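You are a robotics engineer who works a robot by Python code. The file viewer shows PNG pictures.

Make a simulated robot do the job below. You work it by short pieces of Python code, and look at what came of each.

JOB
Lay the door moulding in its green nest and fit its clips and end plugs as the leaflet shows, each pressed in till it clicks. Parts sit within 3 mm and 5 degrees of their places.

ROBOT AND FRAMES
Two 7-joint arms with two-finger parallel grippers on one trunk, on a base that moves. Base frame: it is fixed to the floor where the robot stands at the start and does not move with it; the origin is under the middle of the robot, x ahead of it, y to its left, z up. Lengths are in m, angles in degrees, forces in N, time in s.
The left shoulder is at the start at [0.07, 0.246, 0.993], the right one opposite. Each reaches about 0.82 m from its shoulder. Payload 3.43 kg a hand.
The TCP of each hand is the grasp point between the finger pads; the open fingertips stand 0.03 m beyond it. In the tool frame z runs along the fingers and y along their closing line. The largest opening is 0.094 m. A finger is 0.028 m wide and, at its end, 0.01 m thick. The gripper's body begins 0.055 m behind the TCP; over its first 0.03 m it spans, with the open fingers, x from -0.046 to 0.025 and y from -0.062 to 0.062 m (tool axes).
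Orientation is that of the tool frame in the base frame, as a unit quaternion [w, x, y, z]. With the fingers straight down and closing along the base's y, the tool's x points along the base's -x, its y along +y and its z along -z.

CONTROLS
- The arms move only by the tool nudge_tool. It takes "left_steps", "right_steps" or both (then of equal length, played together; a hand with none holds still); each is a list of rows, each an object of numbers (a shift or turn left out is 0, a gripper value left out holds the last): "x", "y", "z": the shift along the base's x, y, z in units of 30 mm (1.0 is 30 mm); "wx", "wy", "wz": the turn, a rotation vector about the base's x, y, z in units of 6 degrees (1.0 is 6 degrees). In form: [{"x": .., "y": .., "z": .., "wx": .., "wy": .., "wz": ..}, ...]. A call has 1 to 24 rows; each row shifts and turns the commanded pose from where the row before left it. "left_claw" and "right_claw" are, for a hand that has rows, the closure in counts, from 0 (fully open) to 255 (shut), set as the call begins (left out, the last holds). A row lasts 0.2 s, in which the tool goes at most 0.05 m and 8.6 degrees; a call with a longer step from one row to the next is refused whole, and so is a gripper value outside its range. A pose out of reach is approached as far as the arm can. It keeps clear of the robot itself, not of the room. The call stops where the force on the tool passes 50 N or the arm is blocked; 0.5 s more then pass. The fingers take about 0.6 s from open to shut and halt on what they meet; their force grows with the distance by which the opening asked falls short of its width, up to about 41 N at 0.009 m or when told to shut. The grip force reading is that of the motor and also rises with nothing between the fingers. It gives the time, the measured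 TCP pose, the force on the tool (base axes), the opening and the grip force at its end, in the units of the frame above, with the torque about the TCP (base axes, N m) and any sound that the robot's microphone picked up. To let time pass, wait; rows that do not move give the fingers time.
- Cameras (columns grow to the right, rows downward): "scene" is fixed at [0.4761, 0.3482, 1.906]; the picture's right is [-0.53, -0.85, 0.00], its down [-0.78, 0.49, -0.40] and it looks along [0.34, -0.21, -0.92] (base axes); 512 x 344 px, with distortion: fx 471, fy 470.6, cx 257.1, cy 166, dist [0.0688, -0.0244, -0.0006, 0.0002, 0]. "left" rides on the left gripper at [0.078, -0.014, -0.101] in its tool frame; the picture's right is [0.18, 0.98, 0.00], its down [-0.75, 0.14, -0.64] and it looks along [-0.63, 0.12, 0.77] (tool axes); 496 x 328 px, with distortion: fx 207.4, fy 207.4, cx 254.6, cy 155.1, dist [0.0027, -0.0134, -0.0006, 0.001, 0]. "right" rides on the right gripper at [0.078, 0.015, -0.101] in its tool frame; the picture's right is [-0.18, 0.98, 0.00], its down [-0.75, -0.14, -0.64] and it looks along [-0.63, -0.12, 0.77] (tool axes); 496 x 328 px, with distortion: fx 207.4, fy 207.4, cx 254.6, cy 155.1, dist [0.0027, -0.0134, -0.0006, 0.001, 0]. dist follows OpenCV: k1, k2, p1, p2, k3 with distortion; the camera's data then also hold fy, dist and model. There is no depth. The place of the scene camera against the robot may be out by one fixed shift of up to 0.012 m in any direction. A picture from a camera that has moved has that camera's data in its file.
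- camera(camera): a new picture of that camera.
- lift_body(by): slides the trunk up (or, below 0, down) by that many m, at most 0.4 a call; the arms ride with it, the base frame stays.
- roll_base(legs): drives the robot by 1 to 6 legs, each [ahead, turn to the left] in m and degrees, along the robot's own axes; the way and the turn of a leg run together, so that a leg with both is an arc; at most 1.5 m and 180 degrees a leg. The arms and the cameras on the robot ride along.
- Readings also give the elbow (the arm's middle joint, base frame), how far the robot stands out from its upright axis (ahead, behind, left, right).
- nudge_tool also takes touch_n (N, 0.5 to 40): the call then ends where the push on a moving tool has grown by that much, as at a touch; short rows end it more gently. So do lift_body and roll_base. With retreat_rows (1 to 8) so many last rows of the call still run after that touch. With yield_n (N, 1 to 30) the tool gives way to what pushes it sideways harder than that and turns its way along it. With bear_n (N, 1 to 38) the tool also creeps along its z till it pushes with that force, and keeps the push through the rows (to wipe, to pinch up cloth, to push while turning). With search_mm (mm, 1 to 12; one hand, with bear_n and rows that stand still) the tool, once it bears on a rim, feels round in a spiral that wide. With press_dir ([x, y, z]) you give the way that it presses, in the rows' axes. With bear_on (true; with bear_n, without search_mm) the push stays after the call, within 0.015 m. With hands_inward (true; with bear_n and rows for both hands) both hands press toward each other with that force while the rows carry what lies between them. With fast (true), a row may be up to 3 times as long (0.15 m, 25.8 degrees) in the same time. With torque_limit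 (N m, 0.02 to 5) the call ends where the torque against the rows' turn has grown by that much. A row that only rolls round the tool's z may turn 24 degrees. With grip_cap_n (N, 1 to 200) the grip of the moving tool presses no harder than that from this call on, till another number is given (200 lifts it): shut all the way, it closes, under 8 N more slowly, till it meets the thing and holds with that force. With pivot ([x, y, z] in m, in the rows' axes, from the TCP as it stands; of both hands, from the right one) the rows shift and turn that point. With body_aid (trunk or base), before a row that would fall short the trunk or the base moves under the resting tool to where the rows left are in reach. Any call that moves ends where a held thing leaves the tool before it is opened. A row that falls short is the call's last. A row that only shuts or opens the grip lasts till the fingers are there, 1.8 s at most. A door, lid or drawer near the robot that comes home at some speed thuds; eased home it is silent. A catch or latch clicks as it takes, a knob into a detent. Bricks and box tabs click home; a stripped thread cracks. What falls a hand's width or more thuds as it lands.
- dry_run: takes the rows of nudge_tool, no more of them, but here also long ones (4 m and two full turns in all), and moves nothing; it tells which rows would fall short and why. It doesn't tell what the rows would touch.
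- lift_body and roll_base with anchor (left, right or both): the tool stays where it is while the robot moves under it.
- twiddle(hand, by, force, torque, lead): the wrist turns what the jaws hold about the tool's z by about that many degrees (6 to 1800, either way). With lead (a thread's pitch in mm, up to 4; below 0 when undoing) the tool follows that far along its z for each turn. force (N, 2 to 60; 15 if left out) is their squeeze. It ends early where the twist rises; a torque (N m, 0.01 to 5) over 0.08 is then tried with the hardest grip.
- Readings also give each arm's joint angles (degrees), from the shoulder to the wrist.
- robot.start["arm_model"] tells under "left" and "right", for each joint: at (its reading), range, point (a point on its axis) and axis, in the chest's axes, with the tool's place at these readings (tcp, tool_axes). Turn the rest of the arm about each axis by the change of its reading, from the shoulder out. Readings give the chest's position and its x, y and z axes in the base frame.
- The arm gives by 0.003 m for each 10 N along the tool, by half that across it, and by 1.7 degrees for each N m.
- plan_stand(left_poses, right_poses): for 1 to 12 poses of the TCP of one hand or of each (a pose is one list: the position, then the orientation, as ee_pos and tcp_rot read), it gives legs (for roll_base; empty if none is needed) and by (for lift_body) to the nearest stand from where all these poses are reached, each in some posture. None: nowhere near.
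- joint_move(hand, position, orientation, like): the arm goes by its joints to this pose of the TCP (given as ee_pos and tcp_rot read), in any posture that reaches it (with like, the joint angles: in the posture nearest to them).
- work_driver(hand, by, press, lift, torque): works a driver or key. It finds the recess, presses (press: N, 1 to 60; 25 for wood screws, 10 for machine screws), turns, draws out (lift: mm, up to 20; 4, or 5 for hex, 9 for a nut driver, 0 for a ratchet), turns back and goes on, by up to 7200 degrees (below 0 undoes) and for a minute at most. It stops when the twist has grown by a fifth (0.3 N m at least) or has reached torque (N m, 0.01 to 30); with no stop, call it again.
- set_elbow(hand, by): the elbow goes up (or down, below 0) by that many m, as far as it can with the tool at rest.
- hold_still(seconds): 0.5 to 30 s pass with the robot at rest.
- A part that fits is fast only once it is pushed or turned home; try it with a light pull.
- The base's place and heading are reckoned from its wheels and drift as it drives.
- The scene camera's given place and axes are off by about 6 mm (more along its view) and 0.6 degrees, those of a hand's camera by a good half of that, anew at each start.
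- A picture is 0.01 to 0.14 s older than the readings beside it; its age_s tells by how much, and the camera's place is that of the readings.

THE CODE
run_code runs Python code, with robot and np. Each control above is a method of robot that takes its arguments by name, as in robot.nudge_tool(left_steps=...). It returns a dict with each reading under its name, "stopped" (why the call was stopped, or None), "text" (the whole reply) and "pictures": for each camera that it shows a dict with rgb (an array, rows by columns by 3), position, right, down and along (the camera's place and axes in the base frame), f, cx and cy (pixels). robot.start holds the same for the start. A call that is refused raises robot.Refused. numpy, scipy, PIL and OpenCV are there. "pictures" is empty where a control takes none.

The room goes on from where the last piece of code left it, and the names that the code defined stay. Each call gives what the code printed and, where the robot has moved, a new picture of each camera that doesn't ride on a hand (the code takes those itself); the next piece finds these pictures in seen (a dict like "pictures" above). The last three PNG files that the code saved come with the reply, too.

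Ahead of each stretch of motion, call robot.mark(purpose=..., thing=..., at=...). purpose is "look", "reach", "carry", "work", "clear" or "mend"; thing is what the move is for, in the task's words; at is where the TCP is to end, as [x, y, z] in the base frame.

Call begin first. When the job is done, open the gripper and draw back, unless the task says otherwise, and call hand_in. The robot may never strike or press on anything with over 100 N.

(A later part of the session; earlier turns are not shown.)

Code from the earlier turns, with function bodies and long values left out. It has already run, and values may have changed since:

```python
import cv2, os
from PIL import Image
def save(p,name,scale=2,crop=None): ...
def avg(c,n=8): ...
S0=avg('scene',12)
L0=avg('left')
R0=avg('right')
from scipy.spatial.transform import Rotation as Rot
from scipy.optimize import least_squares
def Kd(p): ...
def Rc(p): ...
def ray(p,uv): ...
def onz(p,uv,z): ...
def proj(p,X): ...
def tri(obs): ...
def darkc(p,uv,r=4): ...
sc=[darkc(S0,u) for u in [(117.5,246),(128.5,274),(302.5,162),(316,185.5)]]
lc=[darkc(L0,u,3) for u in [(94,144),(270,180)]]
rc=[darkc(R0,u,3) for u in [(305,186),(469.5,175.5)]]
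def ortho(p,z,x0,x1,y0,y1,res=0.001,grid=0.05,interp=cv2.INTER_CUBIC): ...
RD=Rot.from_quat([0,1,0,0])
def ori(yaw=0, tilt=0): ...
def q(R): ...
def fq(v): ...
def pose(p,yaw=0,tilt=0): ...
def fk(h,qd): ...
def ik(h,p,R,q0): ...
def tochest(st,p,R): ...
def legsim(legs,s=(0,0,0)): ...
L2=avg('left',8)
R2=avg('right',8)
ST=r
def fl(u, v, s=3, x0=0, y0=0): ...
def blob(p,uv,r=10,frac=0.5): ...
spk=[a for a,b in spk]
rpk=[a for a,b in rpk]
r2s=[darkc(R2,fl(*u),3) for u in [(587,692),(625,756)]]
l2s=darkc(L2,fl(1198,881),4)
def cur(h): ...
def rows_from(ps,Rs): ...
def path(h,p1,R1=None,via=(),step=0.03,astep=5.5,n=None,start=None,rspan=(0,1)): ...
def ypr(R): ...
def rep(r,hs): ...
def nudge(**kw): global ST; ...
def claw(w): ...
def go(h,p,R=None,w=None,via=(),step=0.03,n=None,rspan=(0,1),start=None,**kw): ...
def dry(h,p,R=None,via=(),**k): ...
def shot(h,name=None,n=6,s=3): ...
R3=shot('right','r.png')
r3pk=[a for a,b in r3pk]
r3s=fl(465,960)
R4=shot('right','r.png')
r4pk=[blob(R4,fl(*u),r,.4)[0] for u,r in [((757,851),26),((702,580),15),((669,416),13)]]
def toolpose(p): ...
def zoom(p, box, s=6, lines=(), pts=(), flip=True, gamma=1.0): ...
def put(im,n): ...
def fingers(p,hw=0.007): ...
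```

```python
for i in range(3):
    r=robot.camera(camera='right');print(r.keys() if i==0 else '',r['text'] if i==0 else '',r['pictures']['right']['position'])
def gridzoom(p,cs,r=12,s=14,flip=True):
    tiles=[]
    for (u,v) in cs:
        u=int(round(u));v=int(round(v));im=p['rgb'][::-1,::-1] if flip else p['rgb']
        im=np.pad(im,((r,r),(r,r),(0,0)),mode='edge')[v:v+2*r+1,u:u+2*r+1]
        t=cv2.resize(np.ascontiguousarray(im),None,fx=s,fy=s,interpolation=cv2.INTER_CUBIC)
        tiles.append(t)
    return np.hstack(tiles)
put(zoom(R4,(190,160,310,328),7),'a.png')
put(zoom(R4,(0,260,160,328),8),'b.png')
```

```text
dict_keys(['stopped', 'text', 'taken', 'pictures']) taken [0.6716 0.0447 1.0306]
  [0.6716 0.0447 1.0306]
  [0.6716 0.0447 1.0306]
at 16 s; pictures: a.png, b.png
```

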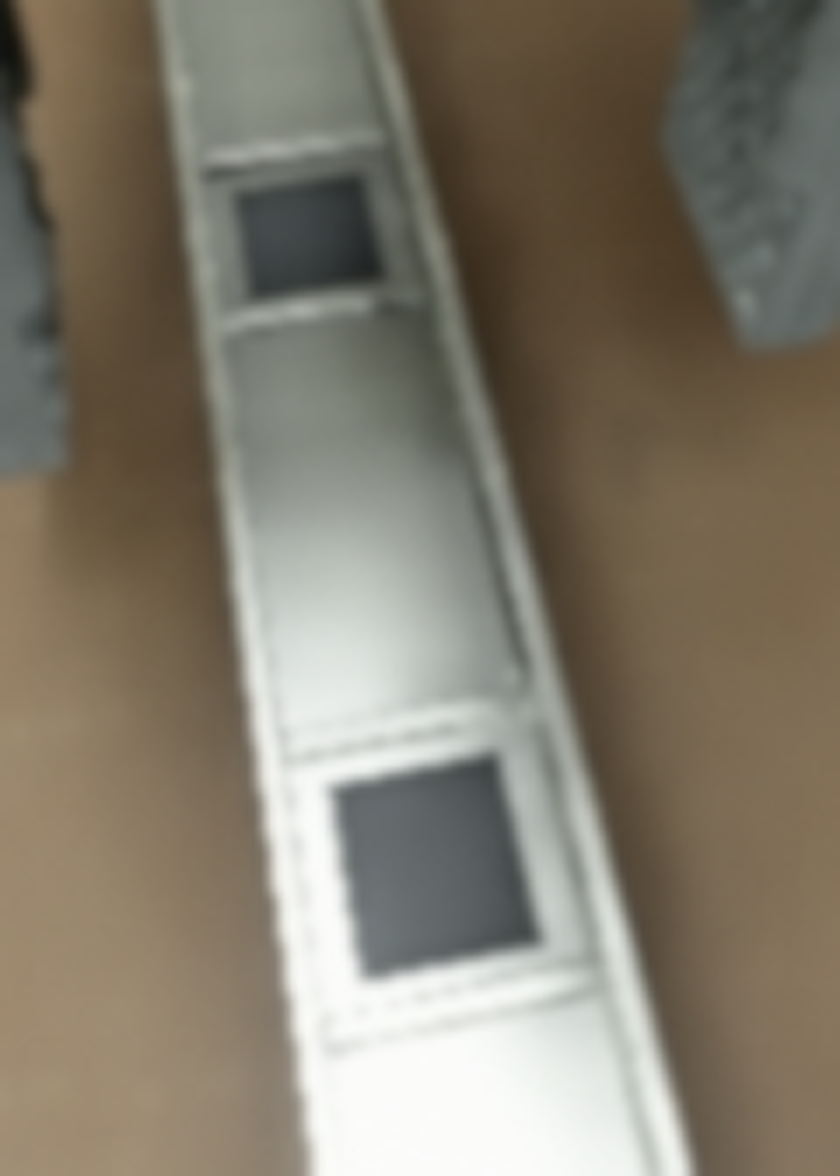

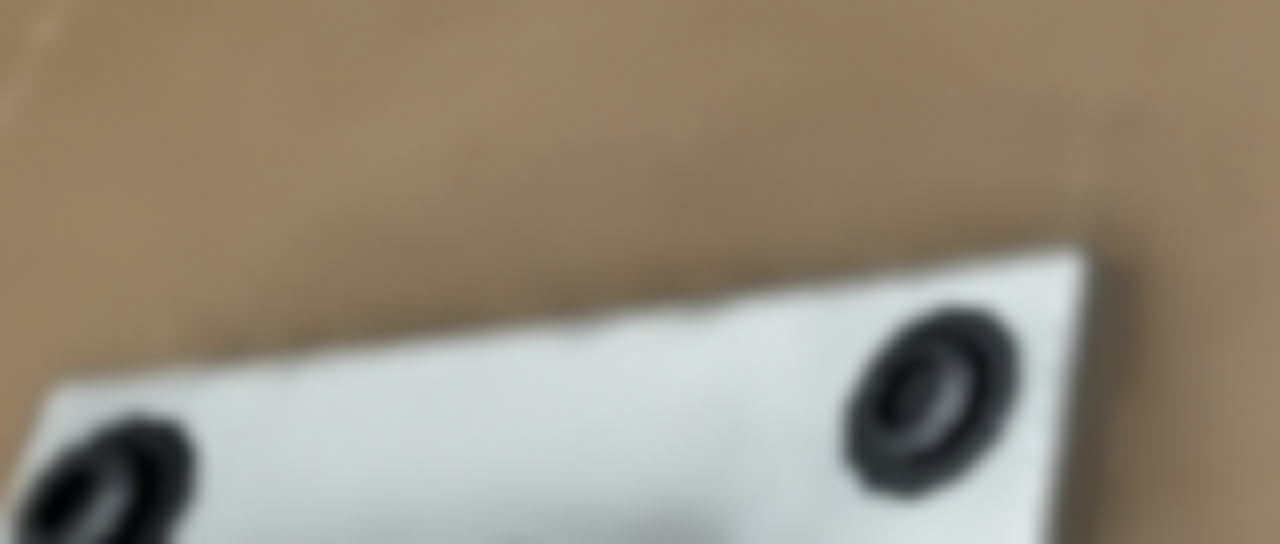

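```python
L0['st']=robot.start;L0['h']='left';R0['st']=robot.start;R0['h']='right';L0['fr']=1;R0['fr']=1
def nominal(ps):
    T=[];Q=[]
    for p in ps:
        t,R=toolpose(p);T.append(R.inv().apply(p['position']-t));Q.append((R.inv()*Rot.from_matrix(Rc(p))).as_quat())
    return np.mean(T,0),Rot.from_quat(Q).mean()
NOM={'left':(np.array([0.078,-0.014,-0.101]),nominal([L0,L2])[1]),'right':(np.array([0.078,0.0147,-0.101]),nominal([R0,R2,R3,R4])[1])}
def meanpose(p):
    if 'mp' not in p:
        t,R=toolpose(p);c,Q=NOM[p['h']];R2_=Rot.from_matrix(Rc(p))*Q.inv();t2=p['position']-R2_.apply(c)
        p['mp']=((t+t2)/2,Rot.from_quat([R.as_quat(),R2_.as_quat()]).mean())
    return p['mp']
V={'S0':S0,'L0':L0,'R0':R0,'L2':L2,'R2':R2,'R3':R3,'R4':R4}
OBS=[]
def ob(v,k,uv,s=0.4): OBS.append((v,k,np.array(uv,float),s))
for i in range(4): ob('S0','s%d'%i,sc[i],.25)
for i in range(6): ob('S0','p%d'%i,spk[i],.25)
for k,u in dict(c3=(321.6,187.5),c2=(303.2,157.2),c0=(111.4,244.3),c1=(125.5,280.7),lfL=(227.1,164.1),lfR=(374.3,99.1),tc=(463.3,198.7)).items(): ob('S0',k,u,.5)
ob('L0','s3',lc[0]);ob('L0','s1',lc[1]);ob('R0','s3',rc[0]);ob('R0','s1',rc[1])
for i in range(5): ob('R2','p%d'%(i+1),rpk[i],.25)
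for i in range(4): ob('R3','p%d'%(i+2),r3pk[i],.35 if i<2 else .6)
for i in range(2): ob('R4','p%d'%(i+2),r4pk[i],.5)
ob('R2','s2',r2s[0]);ob('R2','s3',r2s[1]);ob('L2','s2',l2s)
for k,u in dict(c2=(592,676),c3=(644,759),lfL=(370,733),lfR=(763,511),tc=(1030,722)).items(): ob('R2',k,fl(*u),.7)
for k,u in dict(c2=(234,963),c3=(501,920),lfR=(263,484),s3=(465,960)).items(): ob('R3',k,fl(*u),.7)
for k,u in dict(c3=(1087,245),c2=(52,385),s3=(930,401)).items(): ob('R4',k,fl(*u,8,0,260),.6)
ob('R4','lfR',fl(161,356),.7)
for k,u in dict(lfL=(944,836),lfR=(1368,703),c2=(1199,863)).items(): ob('L2',k,fl(*u),.7)
ob('R0','tc',fl(1522,525,5,0,80),.8);ob('L0','lfR',fl(1428,730,5,200,20),.8)
# fingertip inner corners: hand, sign x, sign y, width, uv
FO=[('right',1,1,.0659,fl(347,750,7,150,120)),('right',1,-1,.0659,fl(1022,634,7,150,120)),('right',-1,-1,.0659,fl(941,428,7,150,120)),
    ('left',1,1,.0941,fl(258,563,6,130,110)),('left',-1,1,.0941,fl(336,400,6,130,110)),('left',1,-1,.0941,fl(1043,700,6,130,110))]
def pr(Kp,o,Rm,X):
    c=(X-o)@Rm;K,d=Kp;x=c[0]/c[2];y=c[1]/c[2];r2=x*x+y*y;k=1+d[0]*r2+d[1]*r2*r2
    return np.array([K[0,0]*(x*k+2*d[2]*x*y+d[3]*(r2+2*x*x))+K[0,2],K[1,1]*(y*k+d[2]*(r2+2*y*y)+2*d[3]*x*y)+K[1,2]])
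def rv(v): return cv2.Rodrigues(np.array(v,float))[0]
PT={};GROUPS=[['s0','s1','s2','s3'],['p%d'%i for i in range(6)],['c0','c1','c2','c3'],['lfL','lfR']]
def BA(verbose=True):
    global HE,PT,SC,FG
    keys=sorted({o[1] for o in OBS});hv=[v for v in V if v[0]!='S' and any(o[0]==v for o in OBS)]
    for k in keys:
        if k not in PT:
            o=[o for o in OBS if o[1]==k][0];PT[k]=onz(V[o[0]],o[2],0.86)
    pre={v:(meanpose(V[v])[0],meanpose(V[v])[1].as_matrix()) for v in hv};KD={v:Kd(V[v]) for v in V};RS=Rc(S0)
    NM={h:NOM[h][1].as_matrix() for h in NOM}
    def un(x):
        he={h:(NOM[h][0]+x[i*6:i*6+3],NM[h]@rv(x[i*6+3:i*6+6])) for i,h in enumerate(['left','right'])}
        cams={v:(S0['position']+x[12:15],rv(x[15:18])@RS) for v in V if v[0]=='S'};tools={}
        for i,v in enumerate(hv):
            d=x[24+6*i:30+6*i];t=pre[v][0]+d[:3];R=rv(d[3:])@pre[v][1]
            if V[v].get('fr'):
                Z=rv([0,0,x[20]]);t=Z@t+[x[18],x[19],0];R=Z@R
            c,Q=he[V[v]['h']];cams[v]=(t+R@c,R@Q);tools[v]=(t,R)
        n=24+6*len(hv);return he,cams,tools,{k:x[n+3*i:n+3*i+3] for i,k in enumerate(keys)}
    def f(x):
        he,cams,tools,pt=un(x);res=[]
        for v,k,uv,s in OBS: res.append((pr(KD[v],*cams[v],pt[k])-uv)/s)
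        for h,sx,sy,w,uv in FO: res.append((pr(KD['L0'],*he[h],np.array([sx*(.0125+x[21]),sy*(w/2+x[22]),.03+x[23]]))-uv)/.7)
        for i in(0,6): res+= [x[i:i+3]/.0025,x[i+3:i+6]/np.radians(.3)]
        res+=[x[12:15]/.02,x[15:18]/np.radians(1),x[18:21]/[.02,.02,.02],x[21:24]/[.002,.001,.001]]
        for i in range(len(hv)): res+=[x[24+6*i:27+6*i]/.0004,x[27+6*i:30+6*i]/np.radians(.07)]
        for g in GROUPS:
            zz=np.array([pt[k][2] for k in g if k in pt])
            if len(zz)>1:res.append((zz-zz.mean())/.0003)
        res.append(np.array([pt[k][2]-.86 for k in keys])/.05)
        return np.concatenate(res)
    x0=np.r_[np.zeros(24+6*len(hv)),np.concatenate([PT[k] for k in keys])]
    s=least_squares(f,x0,x_scale=1e-3,loss='soft_l1',f_scale=2,max_nfev=30);x=s.x
    he,cams,tools,pt=un(x);HE=he;PT.update(pt);FG=x[21:24]
    sd=np.sqrt(np.diag(np.linalg.inv(s.jac.T@s.jac)))
    SC=cams['S0']
    for v in hv: V[v]['tool']=tools[v]
    if verbose:
        for i in(0,6,12):print(x[i:i+3]*1e3,np.degrees(x[i+3:i+6]),'sd',sd[i:i+3]*1e3,np.degrees(sd[i+3:i+6]))
        print(x[18:24],'rms',np.sqrt(np.mean(s.fun[:2*len(OBS)]**2)))
        n=24+6*len(hv)
        for i,k in enumerate(keys):print(k,pt[k],np.round(sd[n+3*i:n+3*i+3]*1e3,1))
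        for i,o in enumerate(OBS):
            if np.abs(s.fun[2*i:2*i+2]).max()>2.2:print('bad',o[:2],s.fun[2*i:2*i+2]*o[3])
def cal(p):
    q_=dict(p)
    if 'h' in p:
        t,R=p['tool'] if 'tool' in p else (meanpose(p)[0],meanpose(p)[1].as_matrix())
        c,Q=HE[p['h']];o=t+R@c;M=R@Q;q_['tool']=(t,R)
    else:o,M=SC
    q_.update(position=o,right=M[:,0],down=M[:,1],along=M[:,2]);return q_
import time;t0=time.time();BA();print(time.time()-t0)
```

```text
[ 3.9622 -2.7073 -1.1702] [ 0.1308  0.0928 -0.1173] sd [1.0181 0.608  1.3657] [0.1944 0.1543 0.1371]
[-1.2996  2.7059  3.6676] [-0.0804  0.0722  0.0153] sd [0.9174 0.4734 1.4192] [0.1137 0.129  0.1508]
[ 5.5238 -2.3855 -7.8441] [-0.3535 -0.0392 -0.5461] sd [8.4054 6.7655 4.8613] [0.3655 0.4462 0.2055]
[-0.0073  0.0059 -0.0134  0.0005  0.0001 -0.0003] rms 0.3713455361142216
c0 [0.8809 0.4702 0.8586] [2.7 2.1 2.3]
c1 [0.7916 0.4791 0.8586] [2.4 2.  2.3]
c2 [ 0.8277 -0.0158  0.8585] [1.2 1.1 2.3]
c3 [ 0.7385 -0.0061  0.8586] [0.8 1.  2.3]
lfL [0.9134 0.1505 0.852 ] [1.6 1.3 2.7]
lfR [ 0.867  -0.2652  0.852 ] [1.5 2.5 2.7]
p0 [0.6676 0.163  0.8537] [1.1 1.  2. ]
p1 [0.6625 0.0923 0.8537] [0.7 0.8 2. ]
p2 [0.6561 0.0097 0.8537] [0.5 0.8 2. ]
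p3 [ 0.6494 -0.0734  0.8537] [0.6 1.  2. ]
p4 [ 0.6432 -0.1561  0.8537] [0.7 1.2 2. ]
p5 [ 0.6377 -0.2264  0.8537] [0.9 1.4 2. ]
s0 [0.8708 0.4609 0.8596] [2.4 1.8 2.5]
s1 [0.8023 0.4684 0.8596] [2.2 1.7 2.5]
s2 [ 0.8182 -0.0045  0.8595] [1.  1.2 2.5]
s3 [0.7505 0.0031 0.8596] [0.8 1.  2.5]
tc [ 0.5422 -0.2723  0.8474] [1.5 3.1 5.1]
0.8647646903991699
at 16 s; pictures: none, as the robot has not moved
```

```python
def tp(p): 
    t,R=cal(p)['tool'];return t,Rot.from_matrix(R)
print(tp(R4)[0],ypr(tp(R4)[1]))
rows=path('right',(0.6527,-0.0318,0.887),ori(-94.4),start=tp(R4),n=6)+[{'z':-0.001/0.03}]*13+[{'z':0.002/0.03}]
r=nudge(right_steps=rows,touch_n=3,retreat_rows=1)
R5=shot('right','r.png')
print(tp(R5)[0],ypr(tp(R5)[1]))
```

```text
[ 0.6507 -0.0323  0.9301] [-94.278   -0.2603  -0.2753]
t 20.9 stopped: None chest [0.3605, 0.2509, 1.093]
right [0.653, -0.0319, 0.8827] [-94.94   0.01   0.32] F [-1.2, -0.2, -0.1] M [0.0, 0.02, -0.01] w 0.0659 0.2 q [117.6, 33.9, 59.1, 120.6, 80.8, 78.6, -61.1]
  >> right joints allow a turn about the tool's z of: [290.0, -110.0]
  >> a touch in row 16; it went on from row 20
[ 0.6526 -0.0328  0.8827] [-94.8749  -0.0525   0.2921]
at 21 s; pictures: scene, r.png
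```

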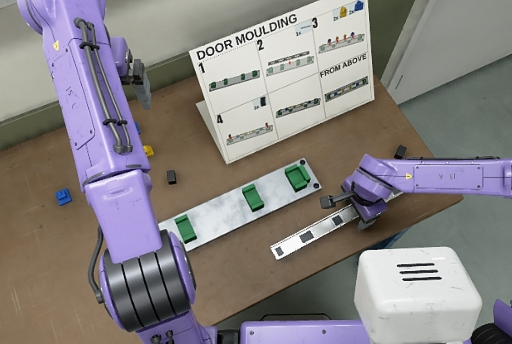

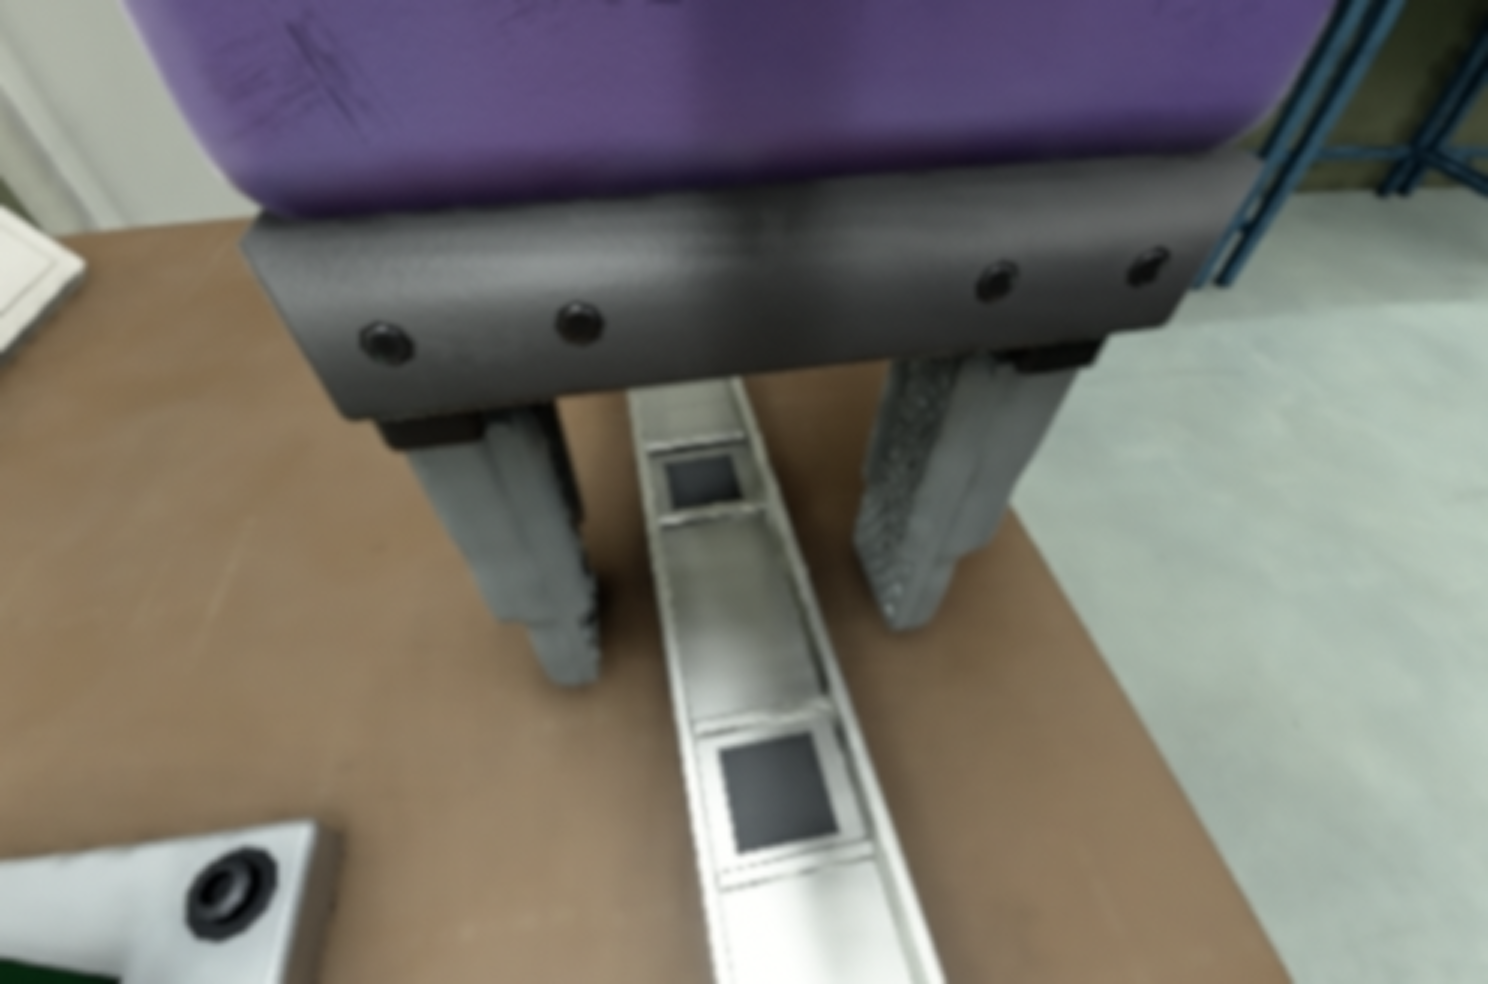

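```python
V['R5']=R5
r5pk=[blob(R5,fl(*u),r,.4)[0] for u,r in [((777,793),32),((702,481),18)]]
def quadc(c):
    a,b,c_,d=[np.r_[x,1] for x in c];X=np.cross(np.cross(a,c_),np.cross(b,d));return X[:2]/X[2]
print(r5pk,quadc([fl(719,747),fl(810,731),fl(839,834),fl(736,854)]),quadc([fl(664,461),fl(731,454),fl(744,498),fl(670,508)]))
ob('R5','p2',quadc([fl(719,747),fl(810,731),fl(839,834),fl(736,854)]),.6);ob('R5','p3',quadc([fl(664,461),fl(731,454),fl(744,498),fl(670,508)]),.7)
ob('R5','c3',fl(318,821),.7);ob('R5','s3',fl(232,893),.8);ob('R5','lfR',fl(86,265),.7)
r=nudge(right_steps=[{'wz':0.3/6}],right_claw=255,grip_cap_n=30)
R6=shot('right','r.png');S6=avg('scene',6)
```

```text
[array([232.2263,  67.5016]), array([259.8553, 166.5498])] [236.78    64.6405] [261.062  167.6828]
t 22.2 stopped: None chest [0.3605, 0.2509, 1.0931]
right [0.6532, -0.032, 0.8828] [-94.46   0.01   0.32] F [-0.4, -0.5, 0.5] M [0.02, 0.04, 0.04] w 0.0335 30.1 q [117.6, 33.8, 59.1, 120.4, 80.9, 78.6, -61.7]
  >> right joints allow a turn about the tool's z of: [290.0, -110.0]
at 22 s; pictures: scene, r.png
```

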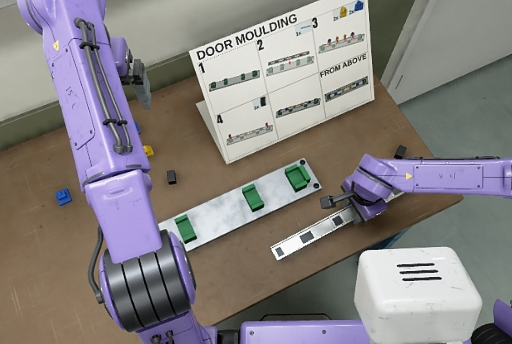

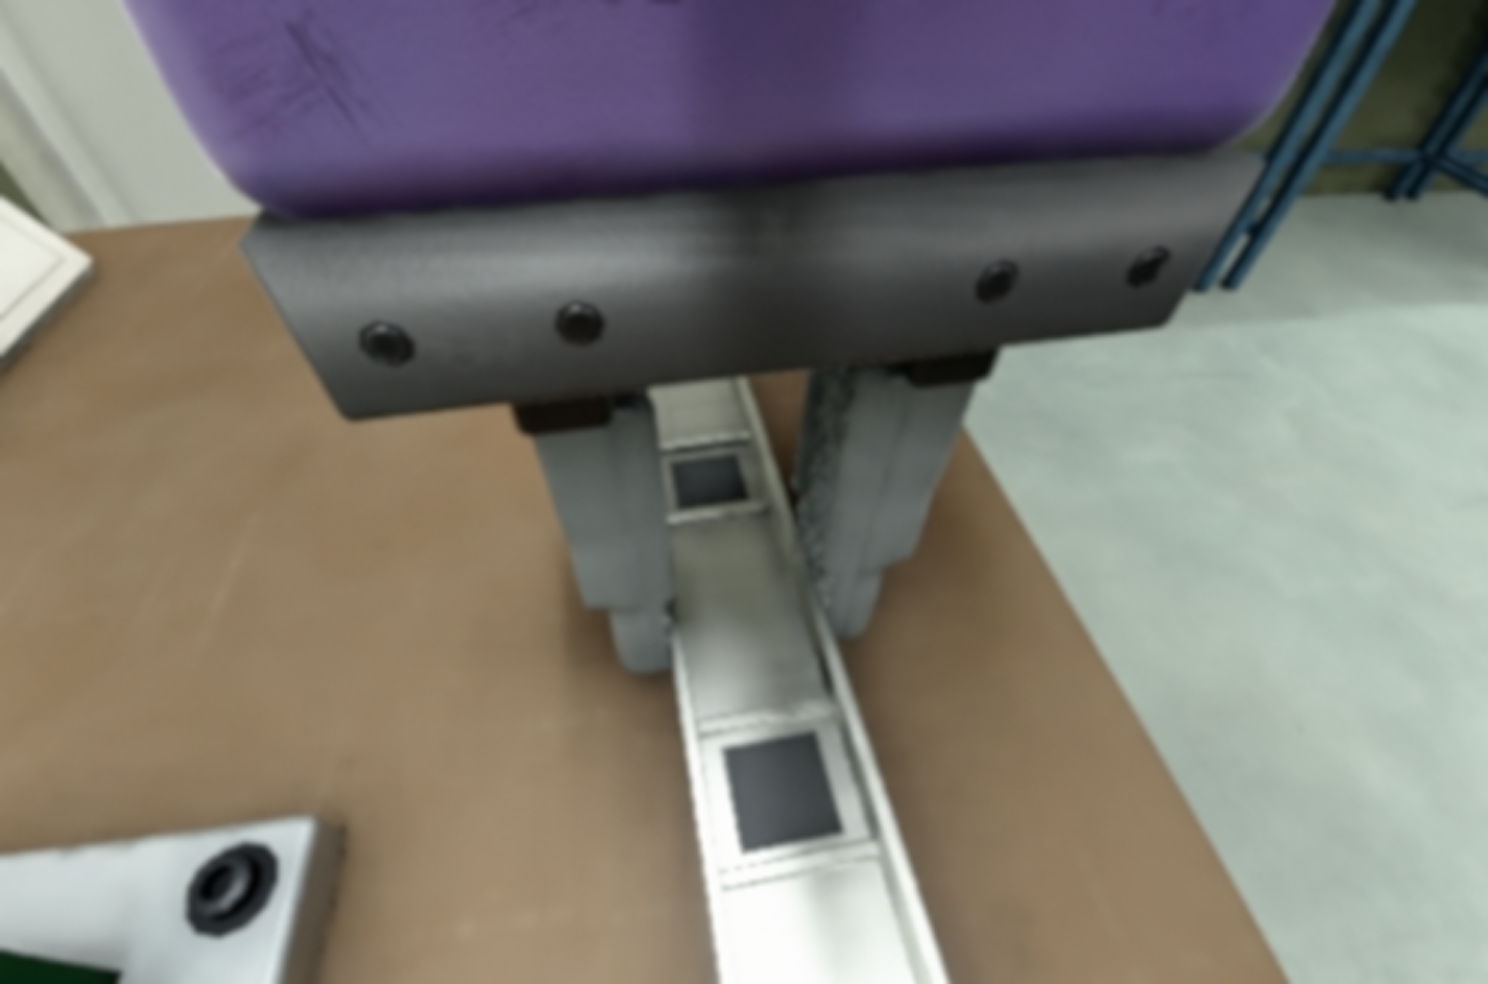

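```python
BA()
NC=np.mean([PT[k] for k in ['c0','c1','c2','c3','s0','s1','s2','s3']],0)
d=PT['s0']+PT['s1']-PT['s2']-PT['s3'];NY=-np.degrees(np.arctan2(d[0],d[1]));print(NC,NY)
dry('right',(NC[0],NC[1],0.9),ori(NY-90),via=[(0.655,-0.03,0.96),(NC[0],NC[1],0.96)])
robot.mark(purpose='carry',thing='door moulding',at=[NC[0],NC[1],0.903])
go('right',(NC[0],NC[1],0.935),ori(NY-90),via=[(0.654,-0.031,0.965),(NC[0]-.01,NC[1]-.02,0.965)],start=tp(R6),step=0.022,rspan=(.2,1))
R7=shot('right','r.png');S7=avg('scene',8);save(S7,'s.png',5,(90,120,360,300))
print(tp(R7)[0],ypr(tp(R7)[1]))
```

```text
[ 4.1624 -2.6419 -1.3044] [ 0.1001  0.0547 -0.1361] sd [0.9966 0.5957 1.3524] [0.1912 0.1471 0.1367]
[-1.0468  2.572   3.6089] [-0.1359  0.1274  0.0393] sd [0.8692 0.4563 1.4041] [0.1029 0.1234 0.1495]
[ 5.6113 -3.3214 -8.4855] [-0.3343 -0.0599 -0.5252] sd [8.3811 6.5929 4.7367] [0.3592 0.4453 0.2029]
[-0.0067  0.0056 -0.0133  0.0006  0.0002 -0.0003] rms 0.37422850228142673
c0 [0.8809 0.4696 0.8593] [2.6 2.  2.1]
c1 [0.7917 0.4784 0.8593] [2.4 1.9 2.1]
c2 [ 0.8277 -0.0158  0.8593] [1.1 1.1 2.1]
c3 [ 0.7387 -0.006   0.8593] [0.7 1.  2.1]
lfL [0.9131 0.1505 0.8537] [1.4 1.3 2.3]
lfR [ 0.8668 -0.2643  0.8537] [1.4 2.2 2.2]
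p0 [0.6678 0.1627 0.8547] [1.  1.  1.8]
p1 [0.6628 0.0923 0.8547] [0.7 0.8 1.8]
p2 [0.6565 0.0097 0.8547] [0.5 0.7 1.8]
p3 [ 0.6498 -0.0732  0.8547] [0.5 0.9 1.8]
p4 [ 0.6436 -0.1558  0.8547] [0.7 1.1 1.8]
p5 [ 0.6382 -0.226   0.8547] [0.9 1.3 1.8]
s0 [0.8705 0.4602 0.8609] [2.4 1.7 2.2]
s1 [0.8021 0.4677 0.8609] [2.2 1.6 2.2]
s2 [ 0.8181 -0.0043  0.8609] [0.9 1.1 2.1]
s3 [0.7504 0.0032 0.8609] [0.7 0.9 2.1]
tc [ 0.5428 -0.272   0.8481] [1.4 3.  4.9]
[0.81   0.2316 0.8601] -6.388881160043267
every row is in reach
t 26.9 stopped: None chest [0.3608, 0.2509, 1.0935]
right [0.8098, 0.233, 0.9339] [-96.49   0.08  -0.09] F [-0.8, -0.1, -1.5] M [0.01, 0.01, 0.02] w 0.0336 24.7 q [104.9, -22.7, 79.9, 61.4, 79.0, 100.0, -64.1]
  >> right joints allow a turn about the tool's z of: [240.0, -10.0]
[0.8092 0.232  0.9346] [-96.4903   0.0378  -0.1409]
at 27 s; pictures: scene, r.png, s.png
```

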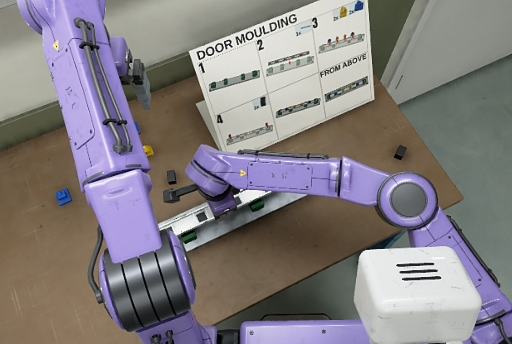

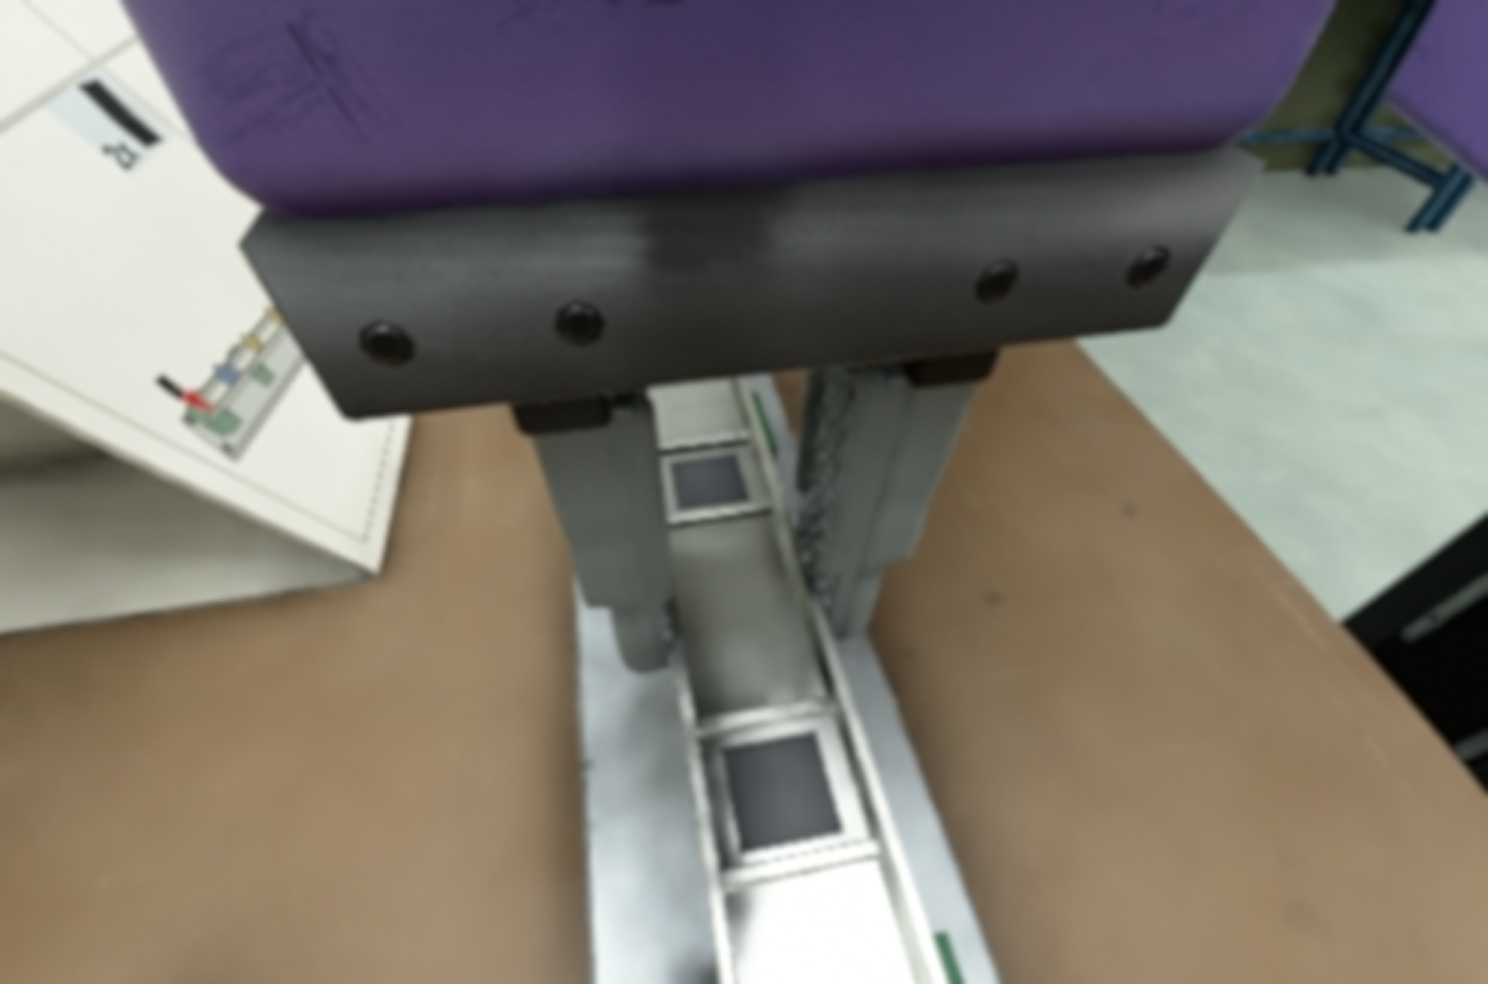

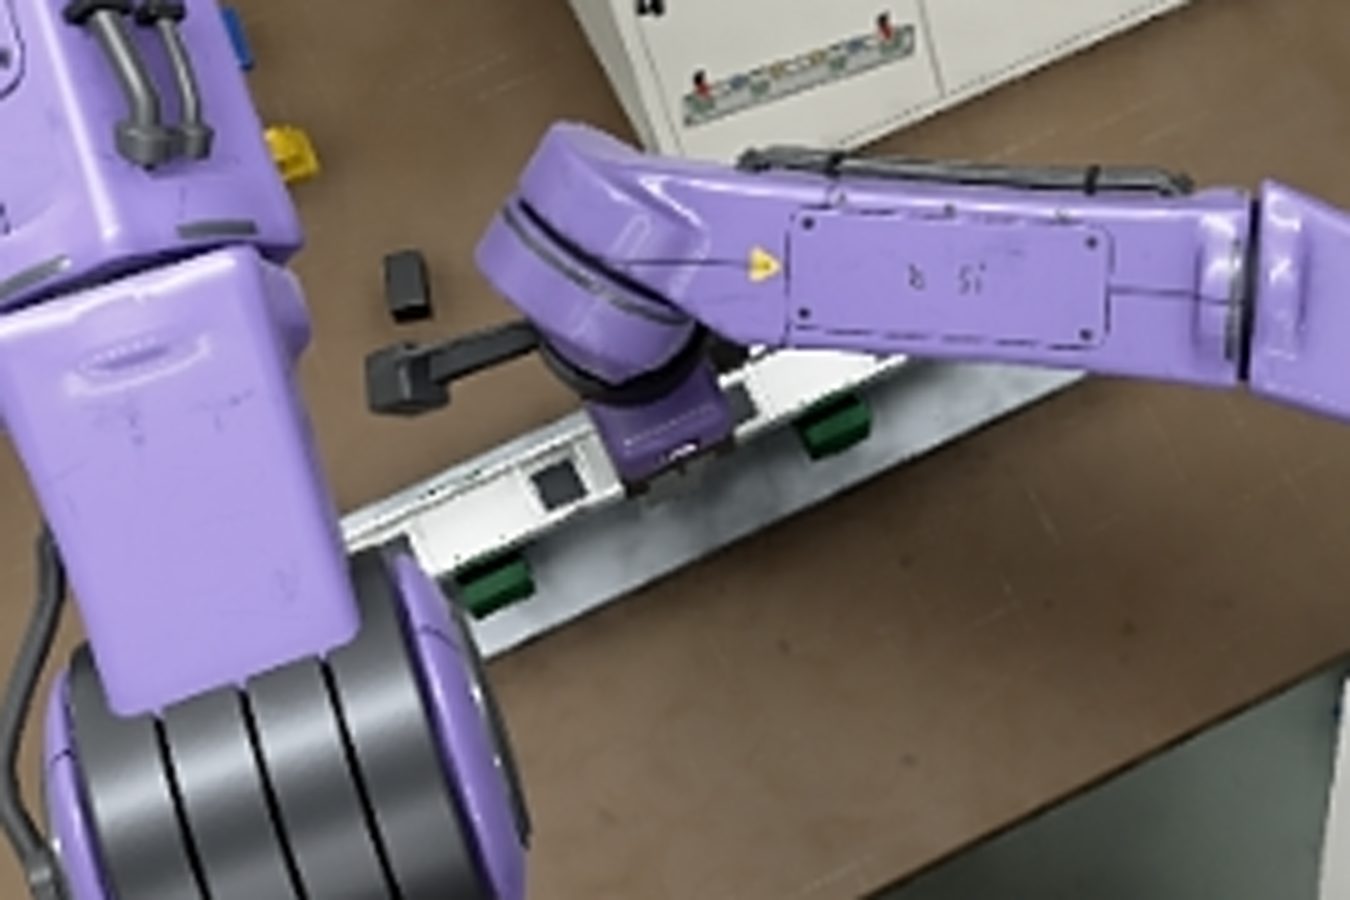

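```python
L7=shot('left');L7['tool']=L2['tool']
def frame(c,yaw): 
    R=Rot.from_euler('z',yaw,degrees=True).as_matrix();c=np.array([c[0],c[1],0.])
    return lambda X:np.array(X,float)@R.T+c
def rect(F,cx,cy,hx,hy,z): return F([[cx+hx,cy+hy,z],[cx-hx,cy+hy,z],[cx-hx,cy-hy,z],[cx+hx,cy-hy,z],[cx+hx,cy+hy,z]])
def dense(Lx,n=12): 
    Lx=np.array(Lx);return np.vstack([np.linspace(Lx[i],Lx[i+1],n) for i in range(len(Lx)-1)])
F=frame(NC,NY)
t,R=tp(R7)
FM=lambda X:t+R.apply(np.array(X,float)[:,[1,0,2]]*[1,1,-1]+[0,0,0.0325])
ls=[dense(F([[s*.045,-.2,.859],[s*.045,.08,.859]])) for s in(1,-1)]+[rect(FM,0,s*.0417,.0095,.009,.003) for s in (1,-1)]+[rect(F,-.024,s*.085,.005,.015,.88) for s in(1,-1)]
put(zoom(cal(R7),(100,110,360,328),5,ls,[PT['lfL']]),'a.png')
ls=[rect(F,0,0,.045,.244,.859)]+[rect(FM,0,0,.017,.21,.01)]+[rect(FM,0,s*.0417,.0095,.009,.003) for s in (1,-1)]+[rect(FM,0,-.125,.0095,.014,.003),rect(FM,0,-.1955,.0095,.0065,.003)]
put(np.vstack([zoom(cal(L7),(300,270,450,328),9,ls),zoom(cal(L2),(300,270,450,328),9)]),'b.png')
put(zoom(cal(S7),(160,180,300,260),10,ls,flip=False),'c.png')
```

```text
at 27 s; pictures: a.png, b.png, c.png
```

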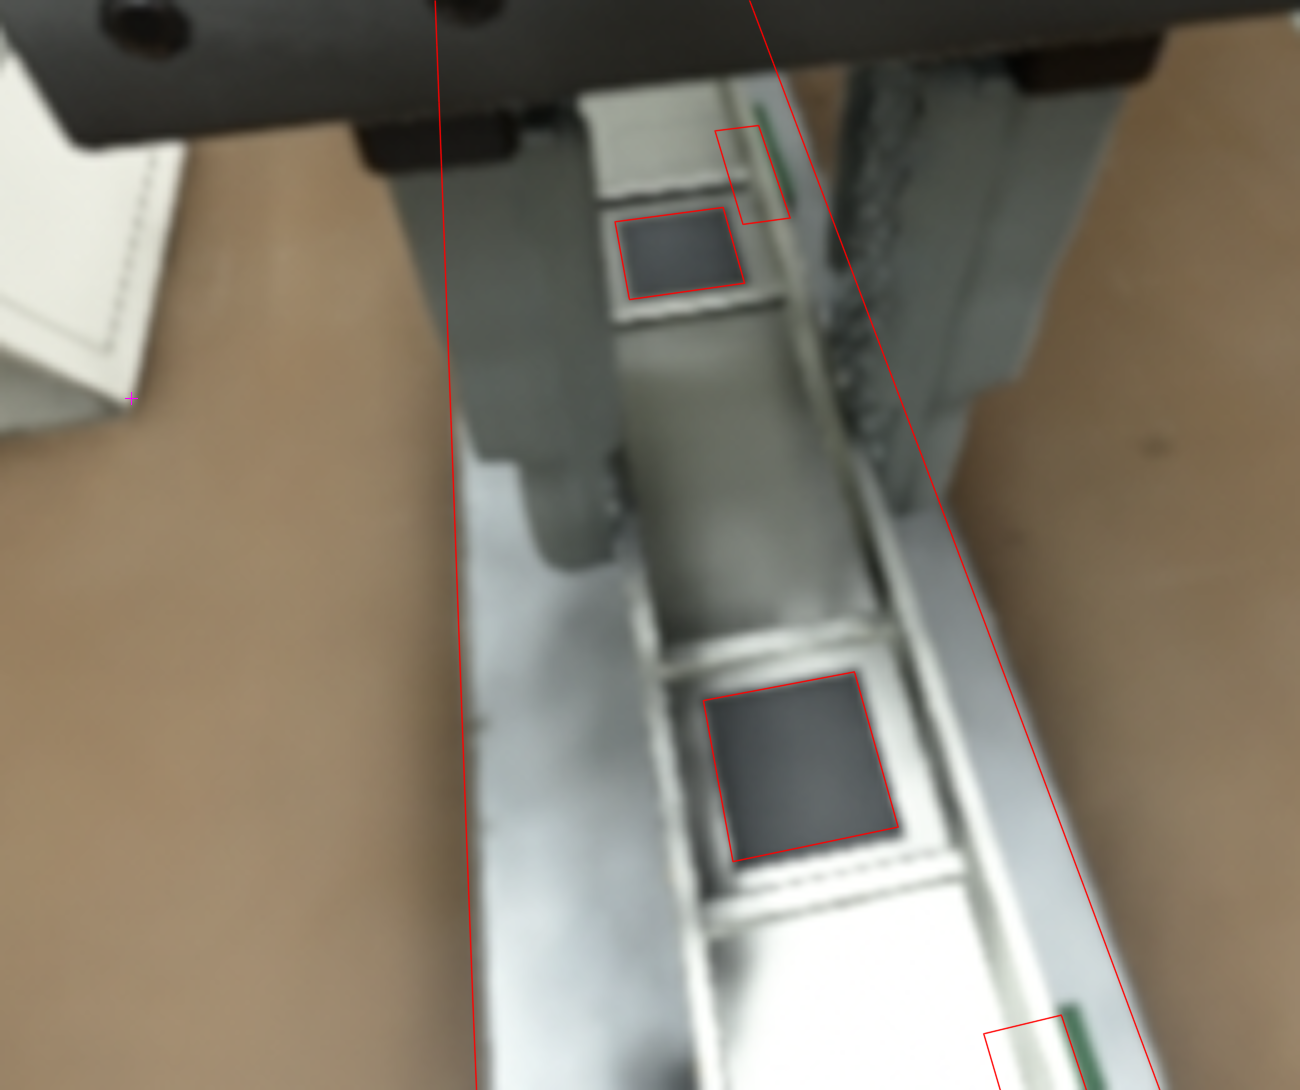

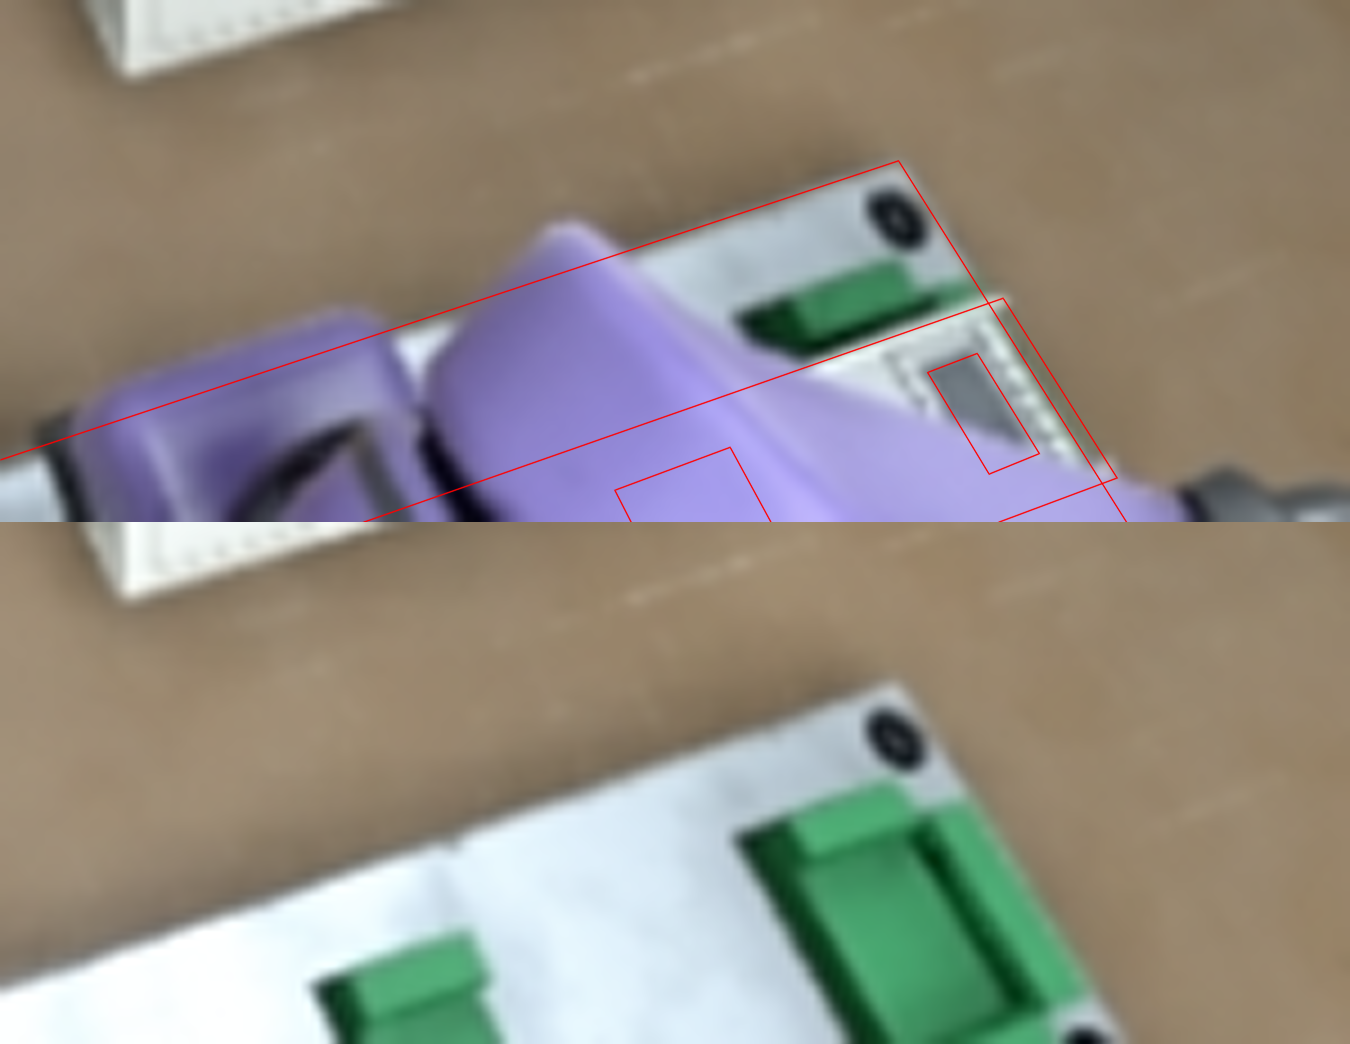

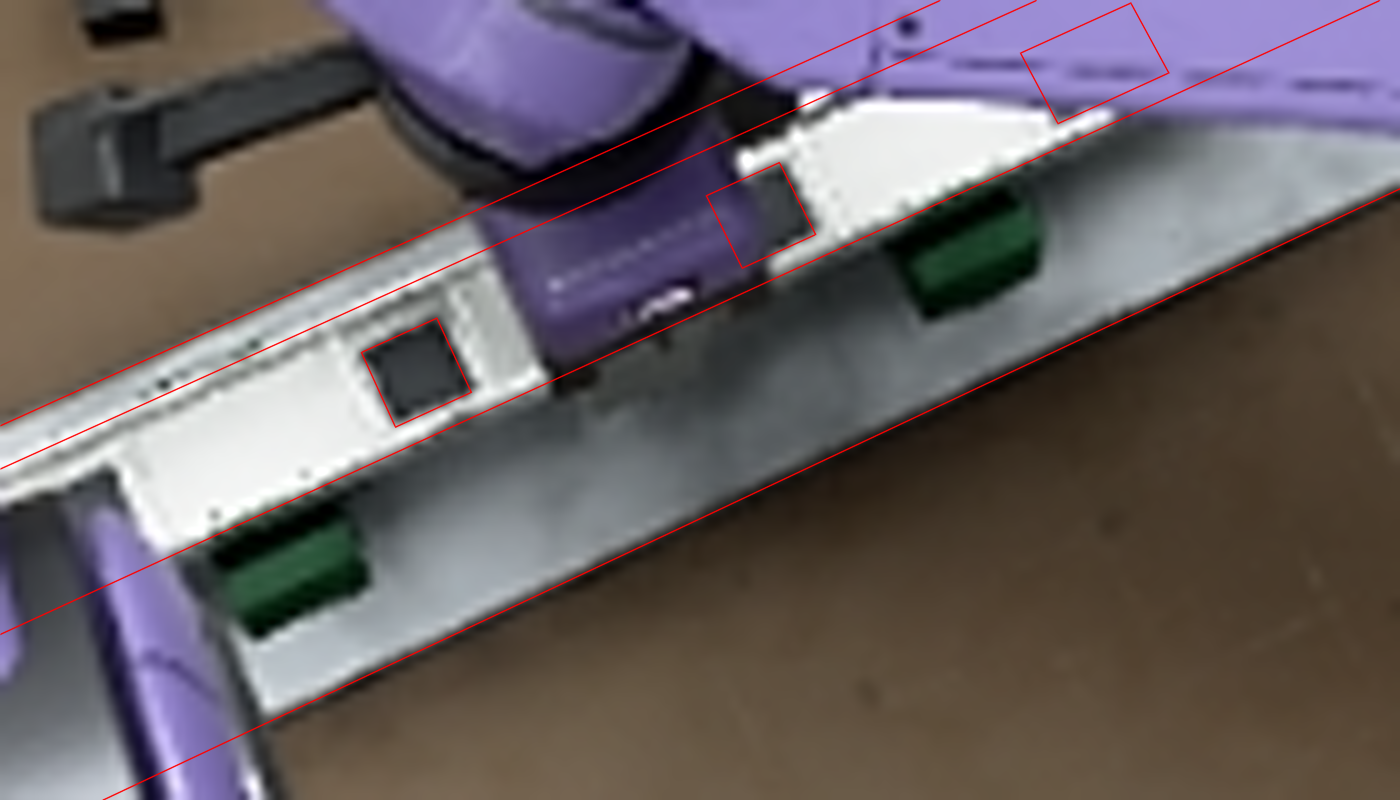

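```python
rows=path('right',(0.8087,0.2316,0.919),ori(-96.4),start=tp(R7),n=4)+[{'z':-0.0013/0.03}]*18
r=nudge(right_steps=rows,touch_n=4)
R8=shot('right','r.png');S8=avg('scene',8);L8=shot('left');L8['tool']=L2['tool']
t,R=tp(R8);print(t,ypr(R))
put(zoom(cal(L8),(330,270,450,328),10),'b.png')
put(zoom(cal(S8),(160,170,330,260),8,flip=False),'c.png')
```

```text
t 29.8 stopped: stopped in row 12 (right hand): the force on the tool changed by as much as was asked; the commanded pose now lies on the row's line, as far along as the tool got chest [0.3609, 0.251, 1.0934]
right [0.8103, 0.2333, 0.9121] [-96.32  -0.09  -0.08] F [0.8, 0.6, -0.3] M [-0.26, -0.02, 0.07] w 0.0336 25.1 q [102.5, -23.0, 78.5, 61.6, 78.2, 97.9, -62.9]
  >> right joints allow a turn about the tool's z of: [240.0, -40.0]
  >> stopped in row 12 (right hand): the force on the tool changed by as much as was asked; the commanded pose now lies on the row's line, as far along as the tool got
[0.8101 0.232  0.9126] [-96.3872  -0.1192  -0.1454]
at 30 s; pictures: scene, r.png, b.png, c.png
```

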